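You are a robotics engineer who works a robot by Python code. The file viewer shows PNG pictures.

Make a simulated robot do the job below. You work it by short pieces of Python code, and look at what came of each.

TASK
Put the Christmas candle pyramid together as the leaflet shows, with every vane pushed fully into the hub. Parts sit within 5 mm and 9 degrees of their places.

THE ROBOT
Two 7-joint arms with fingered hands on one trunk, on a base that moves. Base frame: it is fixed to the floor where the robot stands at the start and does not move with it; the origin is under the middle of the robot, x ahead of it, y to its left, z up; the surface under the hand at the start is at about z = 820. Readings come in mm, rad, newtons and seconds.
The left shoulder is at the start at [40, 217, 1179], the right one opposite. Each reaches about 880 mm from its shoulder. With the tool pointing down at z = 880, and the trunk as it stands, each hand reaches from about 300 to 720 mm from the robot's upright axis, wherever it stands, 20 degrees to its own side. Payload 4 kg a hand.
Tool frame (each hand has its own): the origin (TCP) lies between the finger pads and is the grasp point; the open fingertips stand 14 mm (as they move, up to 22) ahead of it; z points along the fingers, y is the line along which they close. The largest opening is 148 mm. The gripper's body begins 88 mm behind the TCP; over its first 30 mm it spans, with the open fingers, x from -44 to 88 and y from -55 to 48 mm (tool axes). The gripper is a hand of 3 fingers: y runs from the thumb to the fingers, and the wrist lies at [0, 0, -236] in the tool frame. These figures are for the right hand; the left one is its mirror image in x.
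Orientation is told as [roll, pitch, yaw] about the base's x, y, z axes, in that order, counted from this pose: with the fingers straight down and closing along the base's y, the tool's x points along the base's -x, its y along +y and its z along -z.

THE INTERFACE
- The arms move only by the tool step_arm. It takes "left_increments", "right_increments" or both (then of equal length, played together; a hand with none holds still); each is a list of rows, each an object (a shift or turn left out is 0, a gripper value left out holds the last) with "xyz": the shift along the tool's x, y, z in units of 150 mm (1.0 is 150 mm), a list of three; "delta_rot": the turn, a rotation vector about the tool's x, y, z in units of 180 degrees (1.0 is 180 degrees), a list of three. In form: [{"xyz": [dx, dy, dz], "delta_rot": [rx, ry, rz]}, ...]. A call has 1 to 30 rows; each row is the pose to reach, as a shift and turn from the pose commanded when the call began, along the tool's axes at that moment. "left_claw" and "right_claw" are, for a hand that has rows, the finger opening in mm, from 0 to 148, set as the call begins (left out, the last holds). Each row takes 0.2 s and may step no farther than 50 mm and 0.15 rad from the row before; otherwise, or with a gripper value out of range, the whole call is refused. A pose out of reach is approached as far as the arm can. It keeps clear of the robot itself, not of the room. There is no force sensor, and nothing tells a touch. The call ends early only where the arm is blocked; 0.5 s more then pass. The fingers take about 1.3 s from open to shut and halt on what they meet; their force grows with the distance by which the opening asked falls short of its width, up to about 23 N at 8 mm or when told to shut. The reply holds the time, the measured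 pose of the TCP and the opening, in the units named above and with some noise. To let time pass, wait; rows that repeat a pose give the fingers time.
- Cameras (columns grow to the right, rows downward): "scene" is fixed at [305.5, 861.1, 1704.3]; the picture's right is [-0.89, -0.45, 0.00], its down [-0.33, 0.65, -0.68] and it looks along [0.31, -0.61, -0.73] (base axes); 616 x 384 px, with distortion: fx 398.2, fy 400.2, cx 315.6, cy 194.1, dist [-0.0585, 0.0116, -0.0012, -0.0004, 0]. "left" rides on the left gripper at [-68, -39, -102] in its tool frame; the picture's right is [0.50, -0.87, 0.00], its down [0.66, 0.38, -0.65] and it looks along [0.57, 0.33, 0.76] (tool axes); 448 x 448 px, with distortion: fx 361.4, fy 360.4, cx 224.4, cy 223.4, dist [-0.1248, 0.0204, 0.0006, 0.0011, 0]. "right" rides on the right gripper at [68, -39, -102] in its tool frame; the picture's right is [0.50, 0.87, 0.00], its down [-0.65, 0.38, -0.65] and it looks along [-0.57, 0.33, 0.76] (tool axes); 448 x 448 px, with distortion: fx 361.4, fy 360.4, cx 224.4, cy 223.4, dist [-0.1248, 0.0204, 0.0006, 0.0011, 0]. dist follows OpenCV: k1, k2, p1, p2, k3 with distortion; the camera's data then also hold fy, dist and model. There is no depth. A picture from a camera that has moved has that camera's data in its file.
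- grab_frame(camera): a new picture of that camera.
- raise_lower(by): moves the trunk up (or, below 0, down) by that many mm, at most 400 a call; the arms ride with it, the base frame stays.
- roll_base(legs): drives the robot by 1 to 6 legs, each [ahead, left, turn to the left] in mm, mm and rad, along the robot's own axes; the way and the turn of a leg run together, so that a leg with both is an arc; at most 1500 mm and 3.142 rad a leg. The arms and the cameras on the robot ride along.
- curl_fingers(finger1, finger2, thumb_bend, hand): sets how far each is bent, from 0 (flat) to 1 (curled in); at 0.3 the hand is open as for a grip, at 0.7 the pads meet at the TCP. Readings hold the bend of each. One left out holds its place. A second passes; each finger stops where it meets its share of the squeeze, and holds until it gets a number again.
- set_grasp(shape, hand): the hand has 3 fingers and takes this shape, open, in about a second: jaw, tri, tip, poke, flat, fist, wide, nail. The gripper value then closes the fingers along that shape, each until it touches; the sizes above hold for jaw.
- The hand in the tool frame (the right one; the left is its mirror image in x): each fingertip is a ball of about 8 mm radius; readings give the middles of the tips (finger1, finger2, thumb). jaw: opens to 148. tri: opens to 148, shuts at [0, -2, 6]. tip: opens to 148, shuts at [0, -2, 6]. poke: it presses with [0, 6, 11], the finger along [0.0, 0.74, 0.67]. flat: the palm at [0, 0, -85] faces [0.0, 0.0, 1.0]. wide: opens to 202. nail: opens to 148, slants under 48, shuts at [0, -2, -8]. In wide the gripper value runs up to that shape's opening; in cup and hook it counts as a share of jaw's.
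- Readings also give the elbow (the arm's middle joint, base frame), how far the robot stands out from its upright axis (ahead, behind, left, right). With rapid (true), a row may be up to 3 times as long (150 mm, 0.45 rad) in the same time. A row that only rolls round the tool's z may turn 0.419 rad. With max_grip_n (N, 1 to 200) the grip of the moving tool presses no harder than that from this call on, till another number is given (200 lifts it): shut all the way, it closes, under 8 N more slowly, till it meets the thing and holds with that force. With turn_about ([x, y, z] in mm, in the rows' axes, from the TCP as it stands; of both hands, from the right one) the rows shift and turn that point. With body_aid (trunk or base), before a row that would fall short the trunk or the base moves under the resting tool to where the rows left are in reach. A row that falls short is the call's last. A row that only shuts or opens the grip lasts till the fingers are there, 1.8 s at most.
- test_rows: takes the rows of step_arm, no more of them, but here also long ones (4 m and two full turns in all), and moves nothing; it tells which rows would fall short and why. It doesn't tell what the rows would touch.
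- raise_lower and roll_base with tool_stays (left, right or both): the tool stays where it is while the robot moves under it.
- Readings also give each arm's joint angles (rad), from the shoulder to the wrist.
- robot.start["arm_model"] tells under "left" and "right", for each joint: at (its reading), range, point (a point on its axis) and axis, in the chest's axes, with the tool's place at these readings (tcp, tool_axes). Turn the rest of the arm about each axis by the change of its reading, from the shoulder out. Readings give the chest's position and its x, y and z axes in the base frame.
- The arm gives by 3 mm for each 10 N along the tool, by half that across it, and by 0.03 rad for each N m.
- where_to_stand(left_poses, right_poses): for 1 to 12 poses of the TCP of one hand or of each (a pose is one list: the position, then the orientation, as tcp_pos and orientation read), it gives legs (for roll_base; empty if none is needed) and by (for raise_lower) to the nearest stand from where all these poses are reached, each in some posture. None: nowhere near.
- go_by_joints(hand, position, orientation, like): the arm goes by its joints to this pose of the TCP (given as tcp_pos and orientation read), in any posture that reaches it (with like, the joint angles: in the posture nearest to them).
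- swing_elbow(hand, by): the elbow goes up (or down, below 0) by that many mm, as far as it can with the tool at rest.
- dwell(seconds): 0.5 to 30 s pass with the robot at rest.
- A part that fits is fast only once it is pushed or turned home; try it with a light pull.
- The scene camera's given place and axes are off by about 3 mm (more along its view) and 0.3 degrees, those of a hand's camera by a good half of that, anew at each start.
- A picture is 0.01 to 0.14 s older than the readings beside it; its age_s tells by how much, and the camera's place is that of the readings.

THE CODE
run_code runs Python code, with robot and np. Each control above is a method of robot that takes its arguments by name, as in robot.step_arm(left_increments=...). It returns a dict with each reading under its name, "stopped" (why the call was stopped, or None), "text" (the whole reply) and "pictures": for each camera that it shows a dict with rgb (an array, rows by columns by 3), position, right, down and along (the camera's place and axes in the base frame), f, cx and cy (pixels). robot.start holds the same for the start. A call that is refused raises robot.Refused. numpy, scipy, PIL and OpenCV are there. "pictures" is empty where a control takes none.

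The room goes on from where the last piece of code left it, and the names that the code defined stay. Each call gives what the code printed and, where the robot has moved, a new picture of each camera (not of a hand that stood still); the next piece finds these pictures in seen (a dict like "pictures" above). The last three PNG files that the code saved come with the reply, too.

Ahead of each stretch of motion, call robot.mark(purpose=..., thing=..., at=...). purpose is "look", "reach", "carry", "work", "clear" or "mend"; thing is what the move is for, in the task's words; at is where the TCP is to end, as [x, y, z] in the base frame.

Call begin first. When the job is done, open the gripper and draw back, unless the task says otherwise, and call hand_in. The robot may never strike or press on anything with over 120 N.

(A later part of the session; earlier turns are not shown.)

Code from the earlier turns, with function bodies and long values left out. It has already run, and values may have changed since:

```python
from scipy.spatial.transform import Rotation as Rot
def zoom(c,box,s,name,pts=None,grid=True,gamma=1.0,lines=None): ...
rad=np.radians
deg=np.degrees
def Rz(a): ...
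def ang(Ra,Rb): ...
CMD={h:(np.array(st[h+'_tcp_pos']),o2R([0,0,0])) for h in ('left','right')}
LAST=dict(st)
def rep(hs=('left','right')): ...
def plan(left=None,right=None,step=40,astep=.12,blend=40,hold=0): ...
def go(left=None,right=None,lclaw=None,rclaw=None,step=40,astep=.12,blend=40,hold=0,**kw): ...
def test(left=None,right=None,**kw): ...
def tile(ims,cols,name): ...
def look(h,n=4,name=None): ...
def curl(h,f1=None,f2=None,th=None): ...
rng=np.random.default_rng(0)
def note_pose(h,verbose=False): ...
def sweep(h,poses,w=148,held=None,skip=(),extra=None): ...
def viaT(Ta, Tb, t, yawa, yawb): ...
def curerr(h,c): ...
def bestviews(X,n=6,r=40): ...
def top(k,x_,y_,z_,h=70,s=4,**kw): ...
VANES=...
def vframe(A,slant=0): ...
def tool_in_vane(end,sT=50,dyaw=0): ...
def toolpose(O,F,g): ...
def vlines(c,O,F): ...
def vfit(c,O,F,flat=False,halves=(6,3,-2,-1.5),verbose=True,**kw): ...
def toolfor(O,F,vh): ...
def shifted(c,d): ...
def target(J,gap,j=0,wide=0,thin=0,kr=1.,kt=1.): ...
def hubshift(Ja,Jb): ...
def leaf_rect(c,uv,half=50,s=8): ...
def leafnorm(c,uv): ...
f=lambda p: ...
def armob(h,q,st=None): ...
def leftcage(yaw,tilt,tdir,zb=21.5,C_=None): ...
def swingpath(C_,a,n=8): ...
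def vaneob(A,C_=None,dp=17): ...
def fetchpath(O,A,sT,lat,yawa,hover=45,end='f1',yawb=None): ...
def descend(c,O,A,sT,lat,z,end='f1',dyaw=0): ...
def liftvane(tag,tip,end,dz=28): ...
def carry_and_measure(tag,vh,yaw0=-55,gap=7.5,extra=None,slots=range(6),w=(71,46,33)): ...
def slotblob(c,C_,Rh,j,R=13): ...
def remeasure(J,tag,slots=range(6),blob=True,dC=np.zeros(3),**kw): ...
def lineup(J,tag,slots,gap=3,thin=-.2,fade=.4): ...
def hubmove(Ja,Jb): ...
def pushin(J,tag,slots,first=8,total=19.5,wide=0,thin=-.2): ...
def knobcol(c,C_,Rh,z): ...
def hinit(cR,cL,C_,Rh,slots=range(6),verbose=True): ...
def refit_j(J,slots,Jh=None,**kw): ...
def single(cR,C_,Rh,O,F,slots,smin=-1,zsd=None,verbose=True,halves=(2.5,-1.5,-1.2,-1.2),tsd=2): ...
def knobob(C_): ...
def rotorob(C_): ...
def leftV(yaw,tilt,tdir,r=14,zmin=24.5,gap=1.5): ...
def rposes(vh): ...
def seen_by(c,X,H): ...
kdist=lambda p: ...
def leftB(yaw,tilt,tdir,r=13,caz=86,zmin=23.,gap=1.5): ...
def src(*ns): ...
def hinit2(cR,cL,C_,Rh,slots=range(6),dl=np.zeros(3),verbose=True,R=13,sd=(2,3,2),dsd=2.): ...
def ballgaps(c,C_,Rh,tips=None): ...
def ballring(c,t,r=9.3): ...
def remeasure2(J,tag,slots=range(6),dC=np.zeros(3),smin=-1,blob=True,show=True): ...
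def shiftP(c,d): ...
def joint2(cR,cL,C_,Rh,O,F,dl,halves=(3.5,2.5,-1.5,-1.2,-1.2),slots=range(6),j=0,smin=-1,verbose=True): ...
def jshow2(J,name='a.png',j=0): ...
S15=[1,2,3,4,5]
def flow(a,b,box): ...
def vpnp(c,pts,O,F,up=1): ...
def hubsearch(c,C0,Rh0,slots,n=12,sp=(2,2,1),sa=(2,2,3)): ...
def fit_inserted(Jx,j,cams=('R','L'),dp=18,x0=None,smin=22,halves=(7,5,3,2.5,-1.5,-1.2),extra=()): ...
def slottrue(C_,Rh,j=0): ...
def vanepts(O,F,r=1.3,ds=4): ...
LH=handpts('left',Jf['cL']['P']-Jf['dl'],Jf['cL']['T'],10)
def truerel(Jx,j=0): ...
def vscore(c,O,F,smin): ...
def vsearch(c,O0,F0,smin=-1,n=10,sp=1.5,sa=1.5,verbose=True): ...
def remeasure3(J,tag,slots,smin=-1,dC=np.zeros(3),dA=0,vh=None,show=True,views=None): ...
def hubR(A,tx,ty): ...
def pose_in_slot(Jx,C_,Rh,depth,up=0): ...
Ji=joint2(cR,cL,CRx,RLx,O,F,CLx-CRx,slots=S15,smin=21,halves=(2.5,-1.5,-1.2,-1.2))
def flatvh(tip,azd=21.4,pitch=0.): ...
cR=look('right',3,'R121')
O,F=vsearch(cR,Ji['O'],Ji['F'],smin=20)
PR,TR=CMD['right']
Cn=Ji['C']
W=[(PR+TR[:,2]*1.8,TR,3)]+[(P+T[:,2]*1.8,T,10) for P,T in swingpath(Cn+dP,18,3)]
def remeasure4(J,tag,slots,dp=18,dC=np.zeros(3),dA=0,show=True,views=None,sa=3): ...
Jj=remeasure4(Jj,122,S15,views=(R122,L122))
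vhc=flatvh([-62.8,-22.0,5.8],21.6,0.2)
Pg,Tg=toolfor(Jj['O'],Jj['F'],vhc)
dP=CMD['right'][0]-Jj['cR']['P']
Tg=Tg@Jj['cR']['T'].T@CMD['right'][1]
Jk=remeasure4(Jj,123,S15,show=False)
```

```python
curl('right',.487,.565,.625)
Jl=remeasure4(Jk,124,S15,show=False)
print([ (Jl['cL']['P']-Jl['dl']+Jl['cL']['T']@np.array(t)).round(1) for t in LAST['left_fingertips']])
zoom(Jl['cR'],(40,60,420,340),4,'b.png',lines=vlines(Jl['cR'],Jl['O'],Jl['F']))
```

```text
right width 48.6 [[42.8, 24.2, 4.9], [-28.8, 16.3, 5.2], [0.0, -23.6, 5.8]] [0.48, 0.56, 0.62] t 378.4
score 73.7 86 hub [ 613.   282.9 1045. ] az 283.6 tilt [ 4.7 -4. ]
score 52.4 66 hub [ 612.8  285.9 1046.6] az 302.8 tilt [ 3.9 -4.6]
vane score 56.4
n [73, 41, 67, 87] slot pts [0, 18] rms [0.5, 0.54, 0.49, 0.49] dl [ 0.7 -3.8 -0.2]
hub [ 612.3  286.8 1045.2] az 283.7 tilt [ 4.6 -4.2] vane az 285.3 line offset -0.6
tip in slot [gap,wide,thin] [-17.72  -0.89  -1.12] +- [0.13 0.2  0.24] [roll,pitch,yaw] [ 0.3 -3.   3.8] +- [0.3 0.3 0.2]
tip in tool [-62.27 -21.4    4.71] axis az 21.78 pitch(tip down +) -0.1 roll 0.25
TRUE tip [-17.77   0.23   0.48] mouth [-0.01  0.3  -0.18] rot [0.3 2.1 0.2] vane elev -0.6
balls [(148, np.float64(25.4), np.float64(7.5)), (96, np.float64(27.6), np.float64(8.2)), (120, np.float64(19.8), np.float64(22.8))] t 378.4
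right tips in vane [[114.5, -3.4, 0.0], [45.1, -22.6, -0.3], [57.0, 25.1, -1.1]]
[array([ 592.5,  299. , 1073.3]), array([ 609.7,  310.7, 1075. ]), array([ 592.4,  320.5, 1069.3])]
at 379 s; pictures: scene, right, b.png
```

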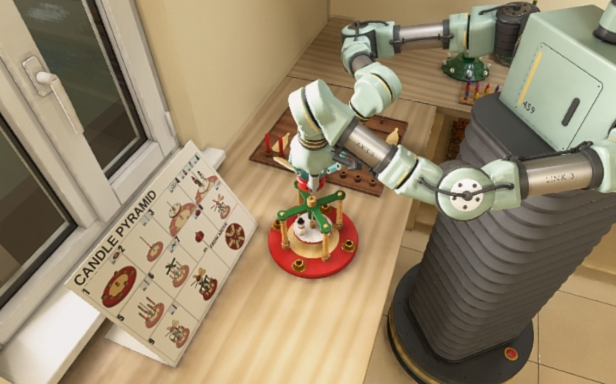

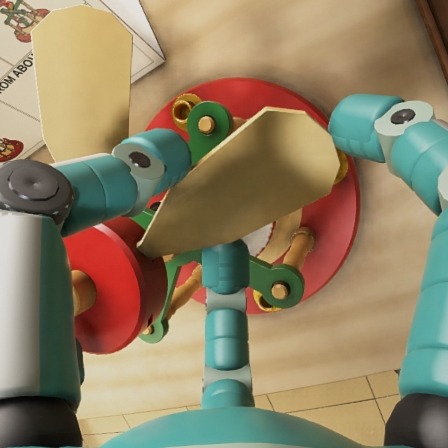

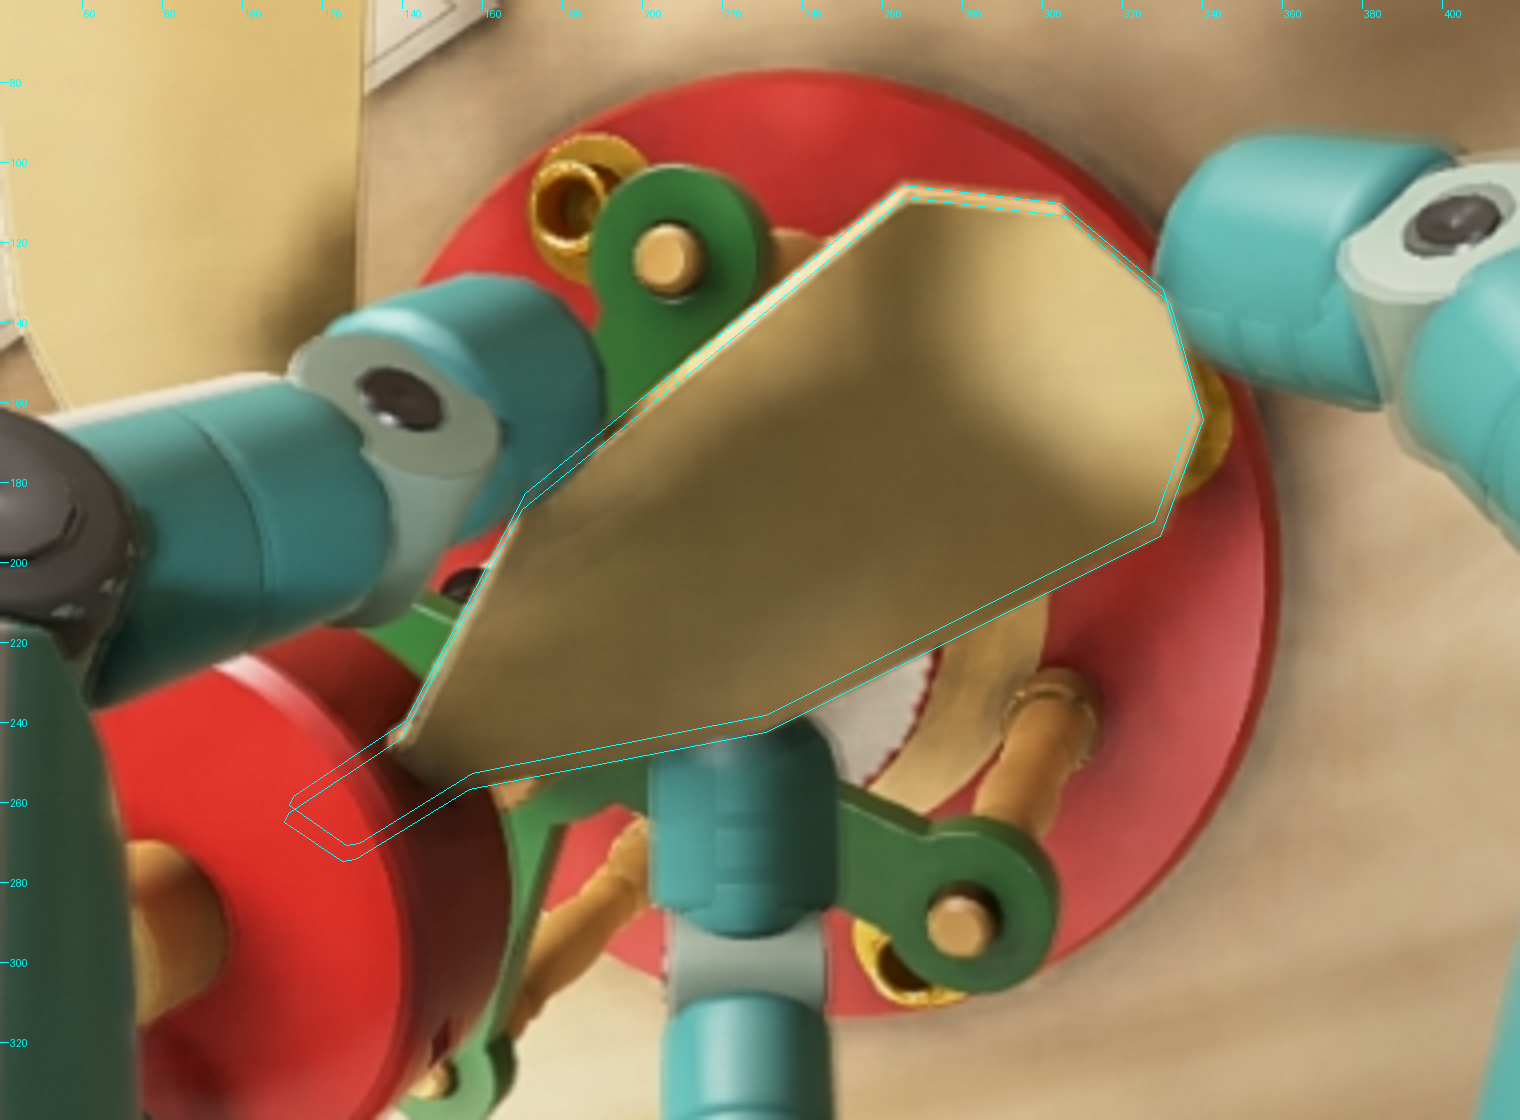

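```python
ALPHA=6.0
Ct=np.array([607.6,294.6,1045.2]); Rt=hubR(291,3.0,-2.6)
Pa,Ta=pose_in_slot(Jl,Ct+[.5,-1.5,0],Rt,17.7); Pb_,Tb_=pose_in_slot(Jl,Ct,Rt,21.8)
print(Pa-CMD['right'][0],Pb_-CMD['right'][0],deg(Rot.from_matrix(Tb_@CMD['right'][1].T).as_rotvec()))
robot.mark(purpose='work',thing='vane',at=Pb_.tolist())
go(right=[(Pa,Ta,3),(Pb_,Tb_,1.6)],astep=.03,blend=1)
Jm=remeasure4(Jl,125,S15,dp=19,dC=Ct-Jl['C'],dA=7)
a,b=L116,L125; print('leaflet',flow(a,b,(260,240,350,400)),'holder',flow(a,b,(365,0,425,40)),'f2',flow(a,b,(195,195,252,300)),'post',flow(a,b,(305,135,340,160)))
```

```text
[3.8  9.11 3.52] [ 1.82 14.43  3.34] [-2.56 -2.17  5.81]
score 72.3 84 hub [ 608.3  292.  1045.4] az 290.4 tilt [ 3.  -1.6]
score 23.8 61 hub [ 608.6  294.9 1045.9] az 320.2 tilt [ 2.7 -1.8]
vane score 61.1
n [73, 31, 64, 84] slot pts [0, 26] rms [0.4, 0.32, 0.65, 0.45] dl [ 0.2 -3.6  0.6]
hub [ 608.2  295.7 1044.9] az 290.4 tilt [ 2.9 -1.7] vane az 291.1 line offset -0.1
tip in slot [gap,wide,thin] [-18.36  -0.66  -1.1 ] +- [0.12 0.15 0.19] [roll,pitch,yaw] [ 0.3 -2.8  2.6] +- [0.3 0.3 0.2]
tip in tool [-61.91 -21.63   3.54] axis az 22.43 pitch(tip down +) -1.53 roll 0.35
TRUE tip [-18.39   0.44   0.47] mouth [-0.01  0.18 -0.2 ] rot [ 0.3  2.1 -0.8] vane elev 1.2
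balls [(171, np.float64(27.5), np.float64(1.6)), (83, np.float64(29.0), np.float64(-1.1)), (122, np.float64(22.2), np.float64(11.8))] t 381.0
right tips in vane [[114.0, -2.3, 0.2], [43.3, -23.1, -1.3], [56.3, 25.8, 0.2]]
leaflet (array([-0.17, -0.05]), 0.999) holder (array([-0.26,  0.06]), 0.996) f2 (array([ 2.17, -0.12]), 0.819) post (array([2.52, 0.87]), 0.963)
at 381 s; pictures: scene, right, a.png
```

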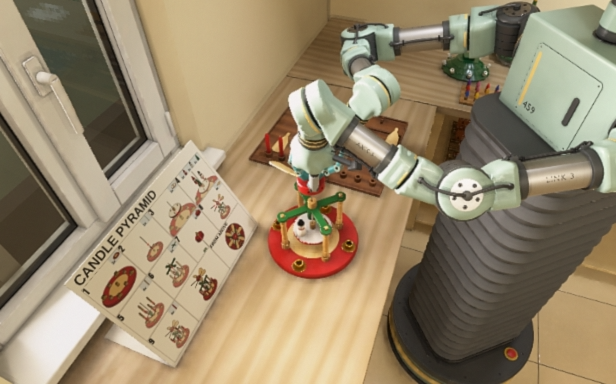

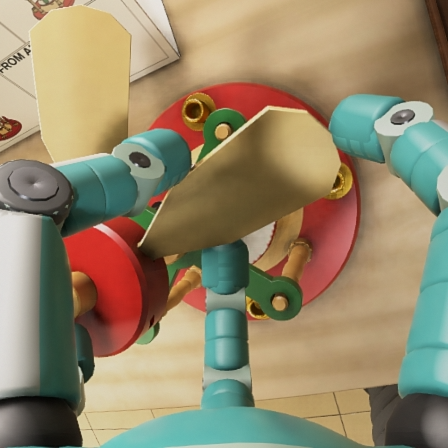

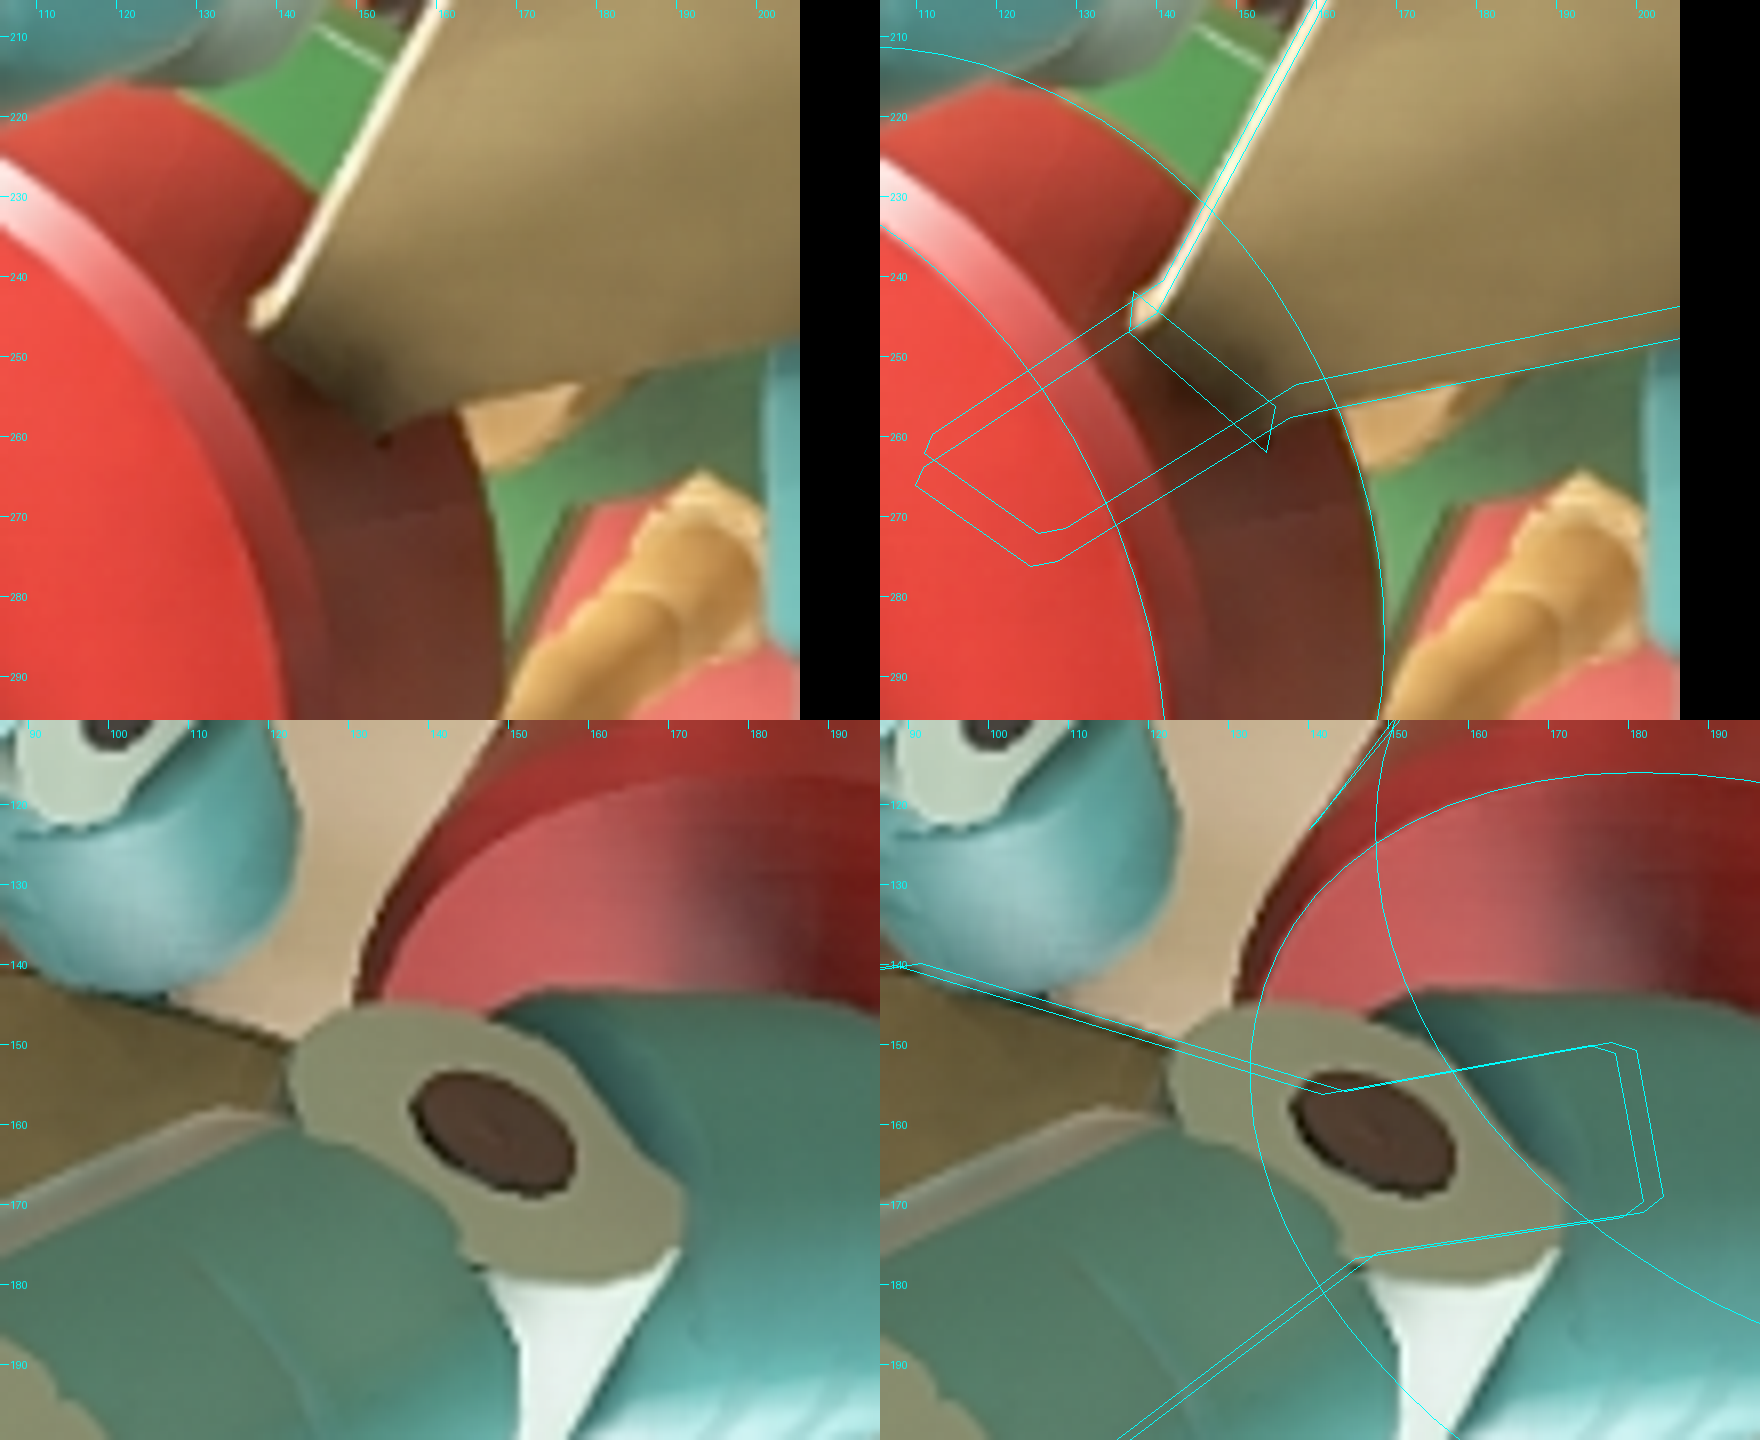

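```python
P1,T1=pose_in_slot(Jm,Jm['C'],hubR(290.4,2.9,-1.7),19.6,up=1.0)
W=[(P1,T1,1.2)]
for A_,C_,t_ in((293,(607.3,294.3),(3,-2)),(304,(607,293.3),(3.2,-1.4)),(318,(607,292.8),(3.4,-.7)),(332.3,(607,292.5),(3.5,0))):
    W.append((*pose_in_slot(Jm,np.array([*C_,1045.]),hubR(A_,*t_),18.6,up=-1),9))
ps=plan(right=W,astep=.07,blend=2)['right']
sweep('right',ps,[82,50,32],extra=dict(LH=LH)); r=test(right=W,astep=.07,blend=2)
robot.mark(purpose='work',thing='hub',at=W[-1][0].tolist())
go(right=W,astep=.07,blend=2)
Jn=remeasure4(Jm,126,S15,dp=18.5,dC=np.array([-1,-3,0]),dA=40); rep()
```

```text
closest [('hub', (np.float64(13.1), 2)), ('LH', (np.float64(23.8), 14)), ('shaft', (np.float64(40.8), 2)), ('cross', (np.float64(53.3), 14)), ('pb', (np.float64(54.7), 14))] of 15
15 rows: every row is in reach
right fingertips at the last pose, as now bent (base frame): [[716.0, 232.0, 1046.0], [648.0, 250.0, 1032.0], [676.0, 280.0, 1060.0]]
score 80.5 93 hub [ 608.9  290.6 1045.1] az 330.8 tilt [ 3.  -1.7]
score 31.4 54 hub [ 606.5  293.9 1044.5] az 330.7 tilt [ 9.2 -4.5]
vane score 63.9
n [78, 39, 57, 91] slot pts [0, 34] rms [0.42, 0.32, 0.34, 0.48] dl [ 1.2 -3.  -0.9]
hub [ 607.7  293.6 1046.1] az 330.8 tilt [ 2.8 -1.7] vane az 328.4 line offset 0.7
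tip in slot [gap,wide,thin] [-18.67  -0.72  -1.32] +- [0.2  0.32 0.32] [roll,pitch,yaw] [-1.  -4.7  0.4] +- [0.3 0.3 0.2]
tip in tool [-60.19 -22.09   4.55] axis az 26.29 pitch(tip down +) -0.2 roll 0.81
TRUE tip [-18.73   0.41   0.29] mouth [-0.03 -0.58  0.23] rot [-1.2  0.2 -3. ] vane elev 0.9
balls [(166, np.float64(28.3), np.float64(1.4)), (80, np.float64(28.7), np.float64(-0.9)), (121, np.float64(22.3), np.float64(13.1))] t 384.4
right tips in vane [[113.0, 2.7, 0.0], [43.8, -21.9, -1.2], [53.3, 27.1, -1.9]]
left tcp [ 599.1  307.6 1078.7] err [ 2.46 -1.88  1.64] rot err [-0.08  0.11  0.12] w 10.6 q [1.276, -0.208, -0.717, 0.908, 1.799, -2.33, -0.089]
right tcp [ 675.4  256.2 1051.5] err [ 0.45 -0.93 -0.51] rot err [ 0.15 -0.07 -0.21] w 49.7 q [1.026, 0.7, -0.913, 1.918, 1.433, -1.866, -2.293]
t 384.4 base [112.7, -26.7, 0.798] chest [119.2, -23.9, 1292.2]
at 384 s; pictures: scene, right, a.png
```

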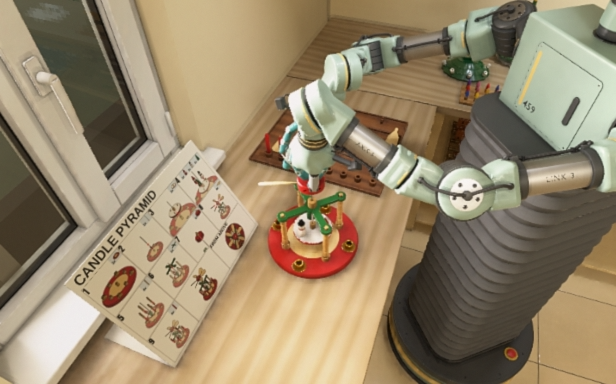

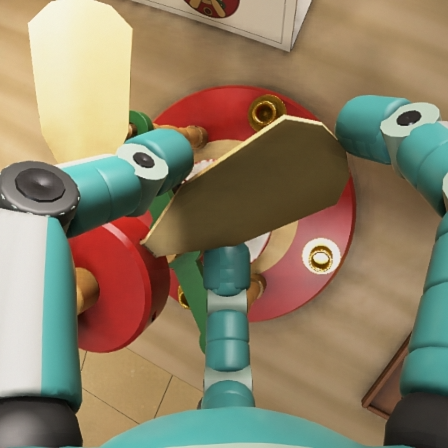

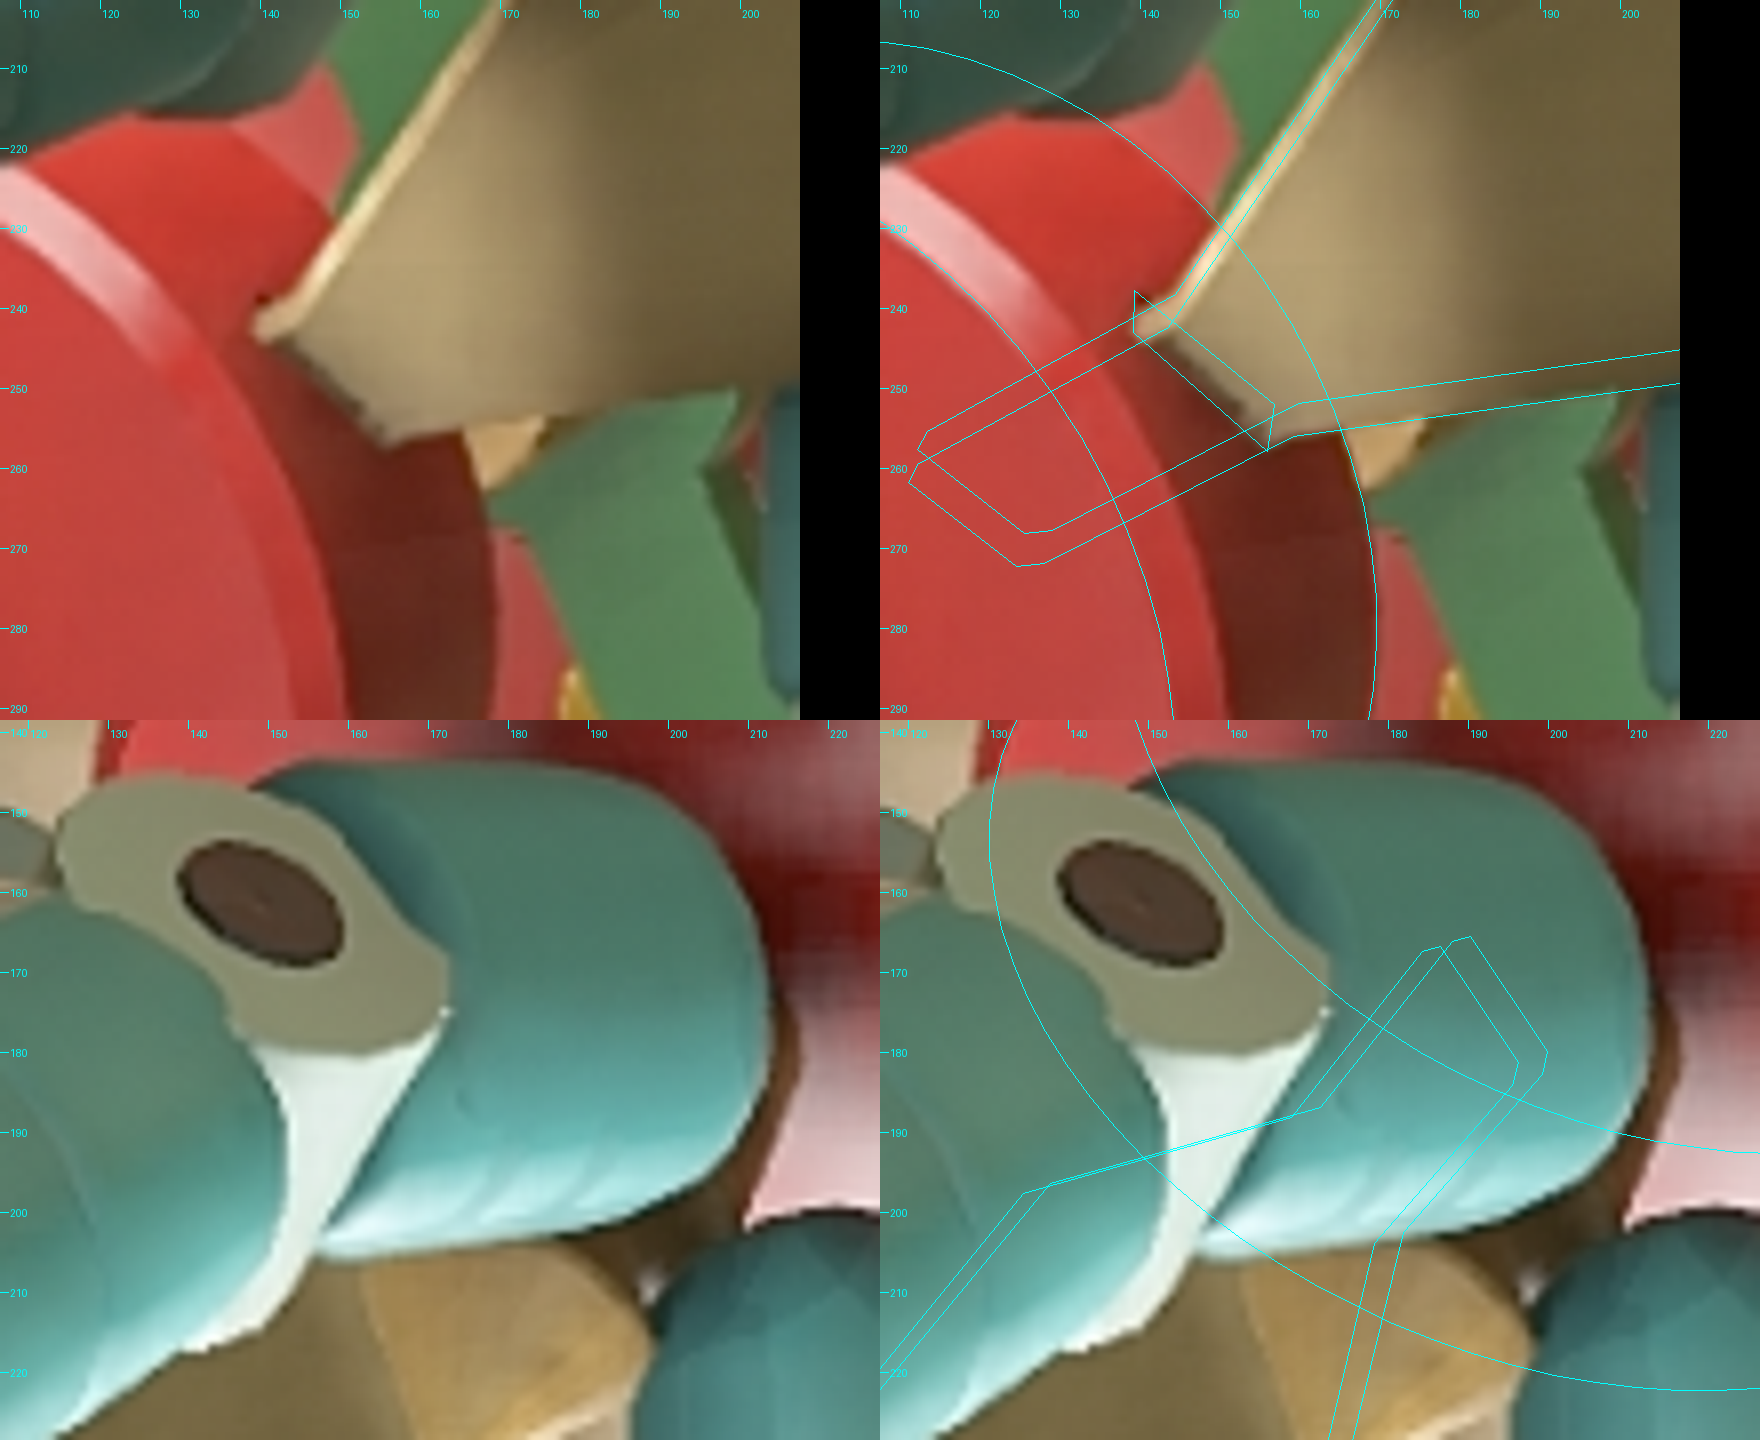

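```python
print(VANES); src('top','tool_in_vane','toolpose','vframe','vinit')
print(bestviews(np.array([555,-200,834.]),10))
print(bestviews(np.array([735,-55,828.]),10))
print(bestviews(np.array([880,-20,828.]),10))
```

```text
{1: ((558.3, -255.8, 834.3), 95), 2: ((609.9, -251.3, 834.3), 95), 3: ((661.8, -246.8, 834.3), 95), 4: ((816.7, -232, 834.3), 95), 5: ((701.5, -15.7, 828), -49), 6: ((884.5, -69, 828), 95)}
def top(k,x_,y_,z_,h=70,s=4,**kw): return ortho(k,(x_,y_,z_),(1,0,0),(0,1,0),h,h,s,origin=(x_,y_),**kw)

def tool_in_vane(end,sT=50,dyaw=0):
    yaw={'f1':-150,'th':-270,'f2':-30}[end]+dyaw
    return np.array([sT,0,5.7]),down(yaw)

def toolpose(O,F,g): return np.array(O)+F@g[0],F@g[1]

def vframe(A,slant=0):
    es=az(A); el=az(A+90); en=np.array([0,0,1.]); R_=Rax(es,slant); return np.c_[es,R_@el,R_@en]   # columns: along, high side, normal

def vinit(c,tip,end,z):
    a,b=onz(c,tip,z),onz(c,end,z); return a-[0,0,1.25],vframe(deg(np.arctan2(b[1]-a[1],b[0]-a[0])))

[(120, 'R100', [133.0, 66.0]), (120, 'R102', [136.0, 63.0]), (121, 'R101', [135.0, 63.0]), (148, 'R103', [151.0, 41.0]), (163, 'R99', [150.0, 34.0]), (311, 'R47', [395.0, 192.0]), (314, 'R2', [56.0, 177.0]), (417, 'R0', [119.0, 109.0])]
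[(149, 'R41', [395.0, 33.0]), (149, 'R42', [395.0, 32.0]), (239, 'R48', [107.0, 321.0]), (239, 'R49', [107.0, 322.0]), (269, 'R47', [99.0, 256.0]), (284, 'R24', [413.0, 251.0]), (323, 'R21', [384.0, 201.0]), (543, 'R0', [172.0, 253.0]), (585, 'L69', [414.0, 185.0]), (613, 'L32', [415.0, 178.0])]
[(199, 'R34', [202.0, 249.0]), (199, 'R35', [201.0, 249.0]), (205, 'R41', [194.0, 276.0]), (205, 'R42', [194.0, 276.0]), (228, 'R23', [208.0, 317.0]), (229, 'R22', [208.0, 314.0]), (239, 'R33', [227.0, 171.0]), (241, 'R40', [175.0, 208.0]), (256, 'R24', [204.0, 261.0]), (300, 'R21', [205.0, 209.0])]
at 384 s; pictures: none, as the robot has not moved
```

```python
tile([top('R99',560,-200,833,h=75,s=5),top('R47',560,-200,833,h=75,s=5),top('R48',735,-55,828,h=75,s=5),top('R34',880,-15,828,h=75,s=5)],2,'a.png')
top('R47',700,-120,830,h=220,s=4,grid=20).save('b.png')
```

```text
at 384 s; pictures: a.png, b.png
```

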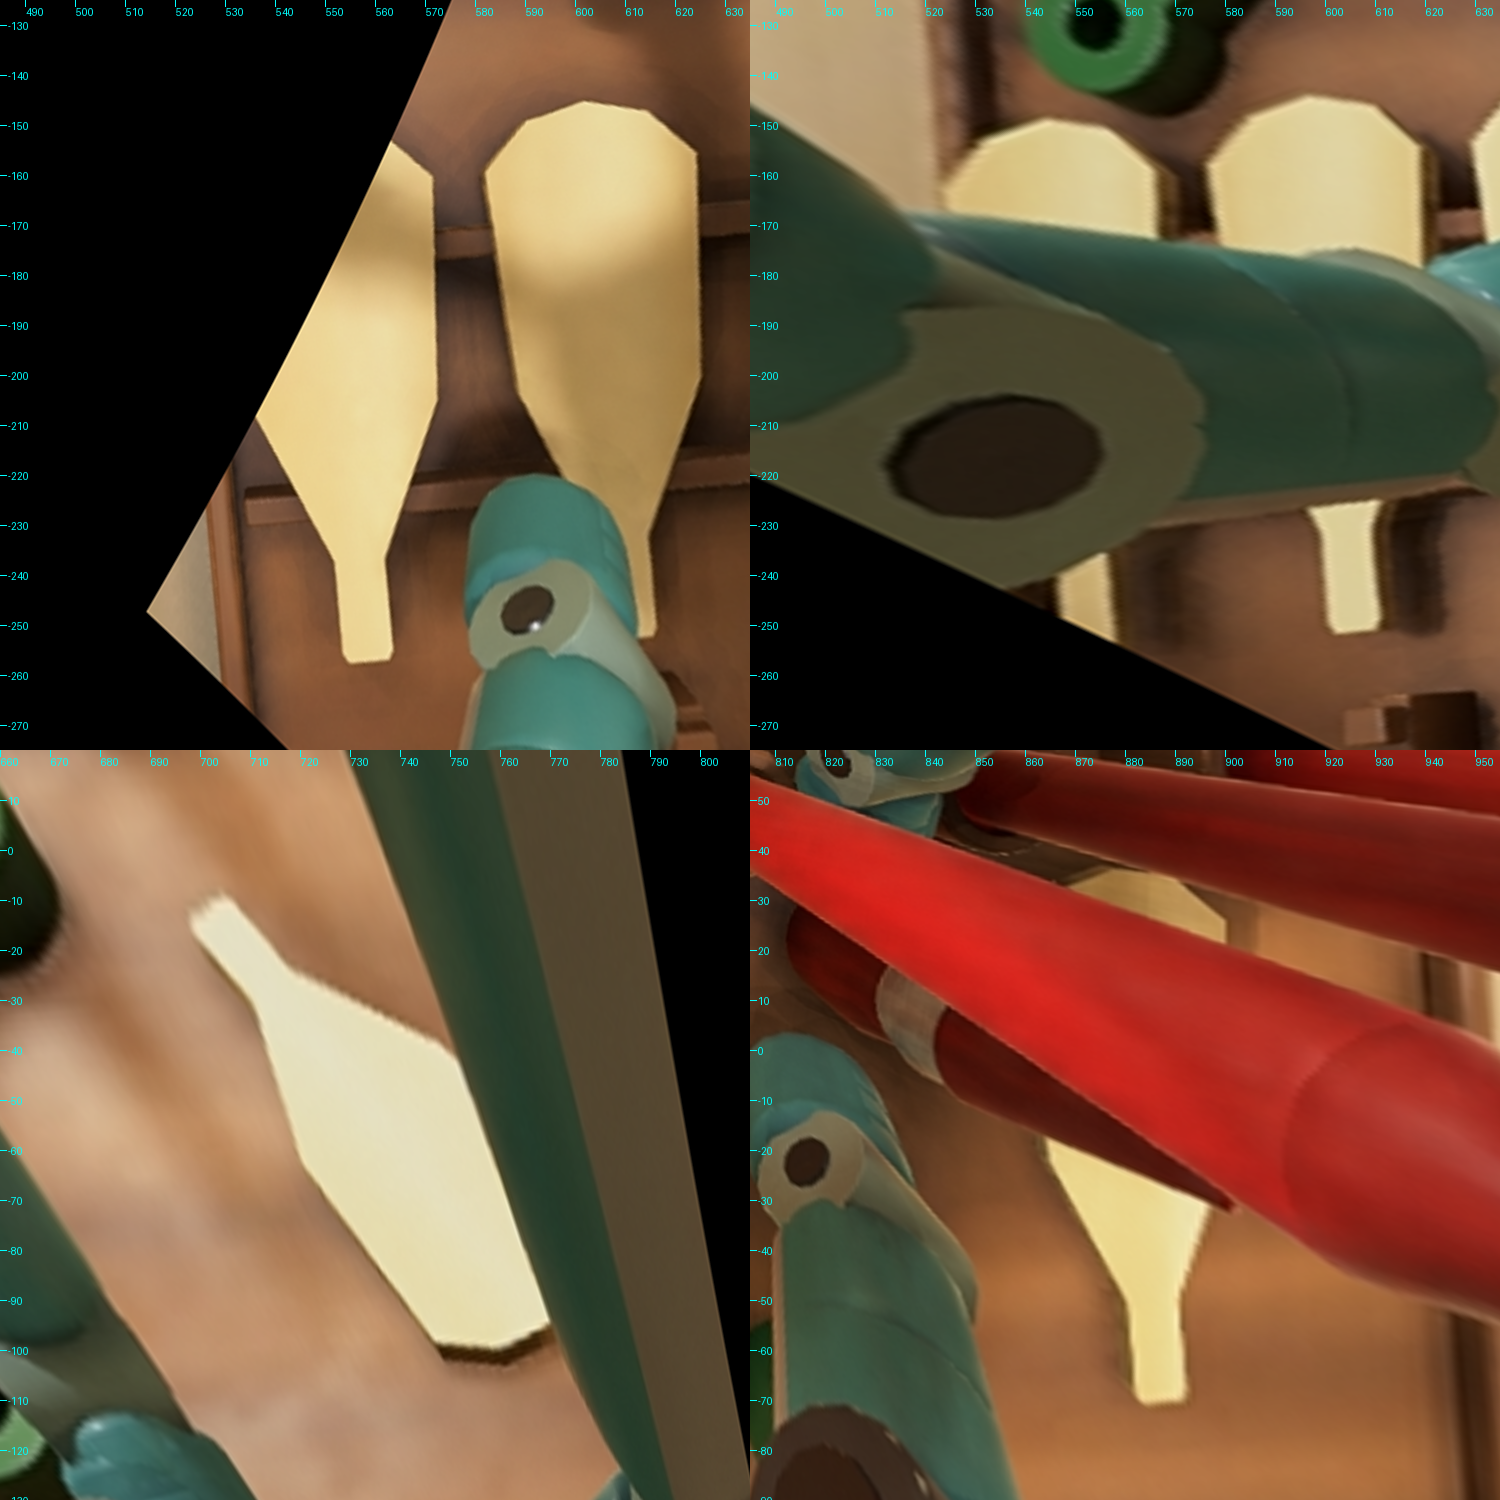

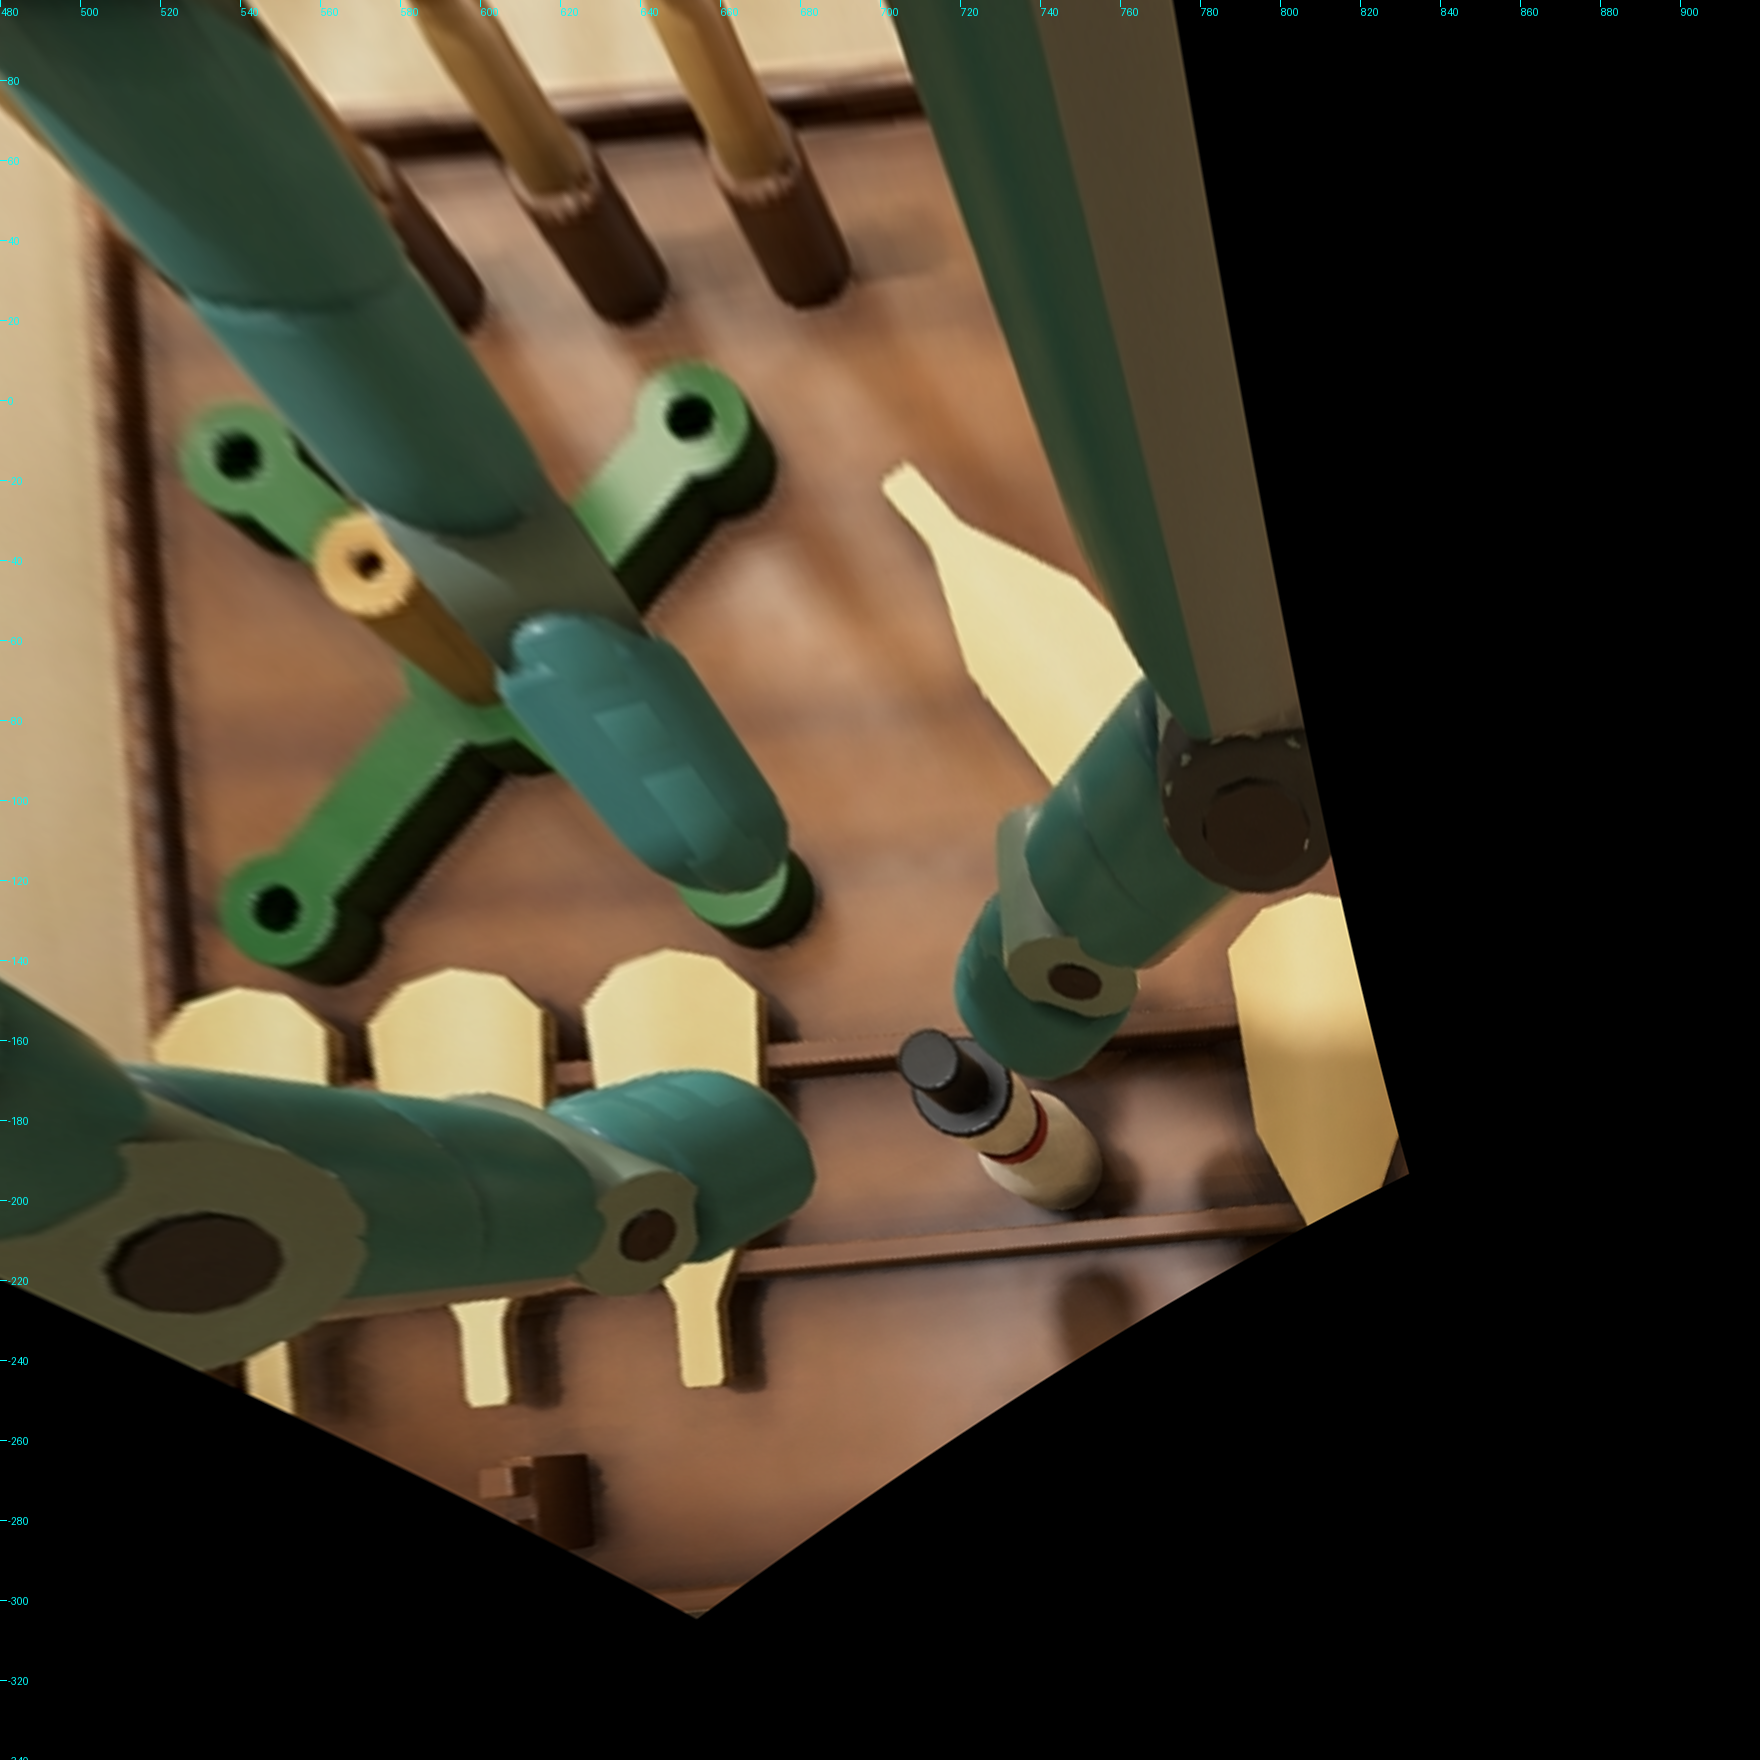

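```python
def grasppose(O,A,sT,lat,dyaw=0):
    F=vframe(A); P,T=toolpose(np.array(O)+F[:,1]*lat,F,tool_in_vane('f1',sT,dyaw)); P[2]=O[2]+7.2; return P,T
def yawof(T): return (deg(np.arctan2(T[1,1],T[0,1]))-90)
def fetchpath2(Pe,Tg,yawa,yawb,up=32):
    P,T=CMD['right']; P1=P-T[:,2]*up; W=[(P1,T,14)]
    for t,tr,zt in((.22,.12,0.),(.55,.55,.35),(.85,.9,.8)):
        p=P1+(Pe-P1)*t; p[2]=P1[2]+(Pe[2]-P1[2])*zt; W.append((p,viaT(T,Tg,tr,yawa,yawb)))
    return W+[(Pe,Tg,30)]
O1v=np.array([557.3,-256.3,834.3]); Pg,Tg=grasppose(O1v,95,73,1.5,-9)
ya=yawof(CMD['right'][1])%360; print(ya,yawof(Tg))
W=fetchpath2(Pg+[0,0,42],Tg,ya,-64)
O1,F1=fit_inserted(Jn,1,dp=17,x0=[0,-2.8,0])
ps=plan(right=W,blend=30,astep=.14)['right']
sweep('right',ps,[100,61,46],extra=dict(LH=LH,v1=vanepts(O1,F1))); sweep('right',ps[2:],[100,61,46],extra=dict(v2=vanepts(Jn['O'],Jn['F'])))
r=test(right=W,blend=30,astep=.14)
if 'every row' in r['text']:
    robot.mark(purpose='clear',thing='vane',at=W[0][0].tolist())
    curl('right',.43,.535,.575)
    robot.mark(purpose='reach',thing='vane',at=W[-1][0].tolist())
    go(right=W,blend=30,astep=.14)
    c=look('right',4,'R127'); cL=look('left',3,'L127'); note_pose('right',True); rep()
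    O,F=vsearch(c,O1v,vframe(95),n=6,sa=.7); print(O,deg(np.arctan2(F[1,0],F[0,0])),deg(F[2,:2]))
    zoom(c,(60,20,400,300),4,'a.png',lines=vlines(c,O,F))
```

```text
179.65312025557392 -64.0
slot 1 n [62, 2] rms 0.5 tip [-16.14  -0.51  -0.52] rot [-1.2 -1.5 -0.1] sd [0.1 0.  0.1 0.7 0.2 0.1]
closest [('hub', (np.float64(16.6), 0)), ('LH', (np.float64(22.8), 0)), ('v1', (np.float64(32.8), 0)), ('shaft', (np.float64(44.9), 0)), ('cross', (np.float64(55.5), 0))] of 34
closest [('v2', (np.float64(22.5), 0)), ('hub', (np.float64(25.6), 0)), ('shaft', (np.float64(53.7), 0)), ('cross', (np.float64(79.1), 0)), ('pb', (np.float64(80.0), 0))] of 32
34 rows: every row is in reach
right fingertips at the last pose, as now bent (base frame): [[554.0, -135.0, 877.0], [578.0, -204.0, 877.0], [529.0, -194.0, 877.0]]
right width 64.2 [[49.5, 29.0, 5.7], [-35.1, 19.5, 7.0], [-0.5, -32.0, 6.7]] [0.43, 0.53, 0.57] t 385.3
right cam-cmd [-0.82 -1.71  0.44] [-0.31 -0.18  0.04] read-cmd [-0.44 -1.29  0.8 ]
left tcp [ 598.9  307.6 1078.6] err [ 2.26 -1.88  1.54] rot err [-0.08  0.11  0.12] w 11.2 q [1.274, -0.208, -0.714, 0.899, 1.791, -2.323, -0.103]
right tcp [ 549.  -185.   884.3] err [-0.43 -1.02  0.62] rot err [-0.25 -0.19  0.16] w 64.1 q [1.04, 1.656, -1.881, 2.384, 1.23, -1.175, 1.587]
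t 393.2 base [112.7, -26.7, 0.798] chest [118.1, -25.6, 1294.3]
vane score 113.2
[ 557.39 -257.1   834.08] 95.02834607754536 [0.08 0.44]
at 393 s; pictures: scene, right, a.png
```

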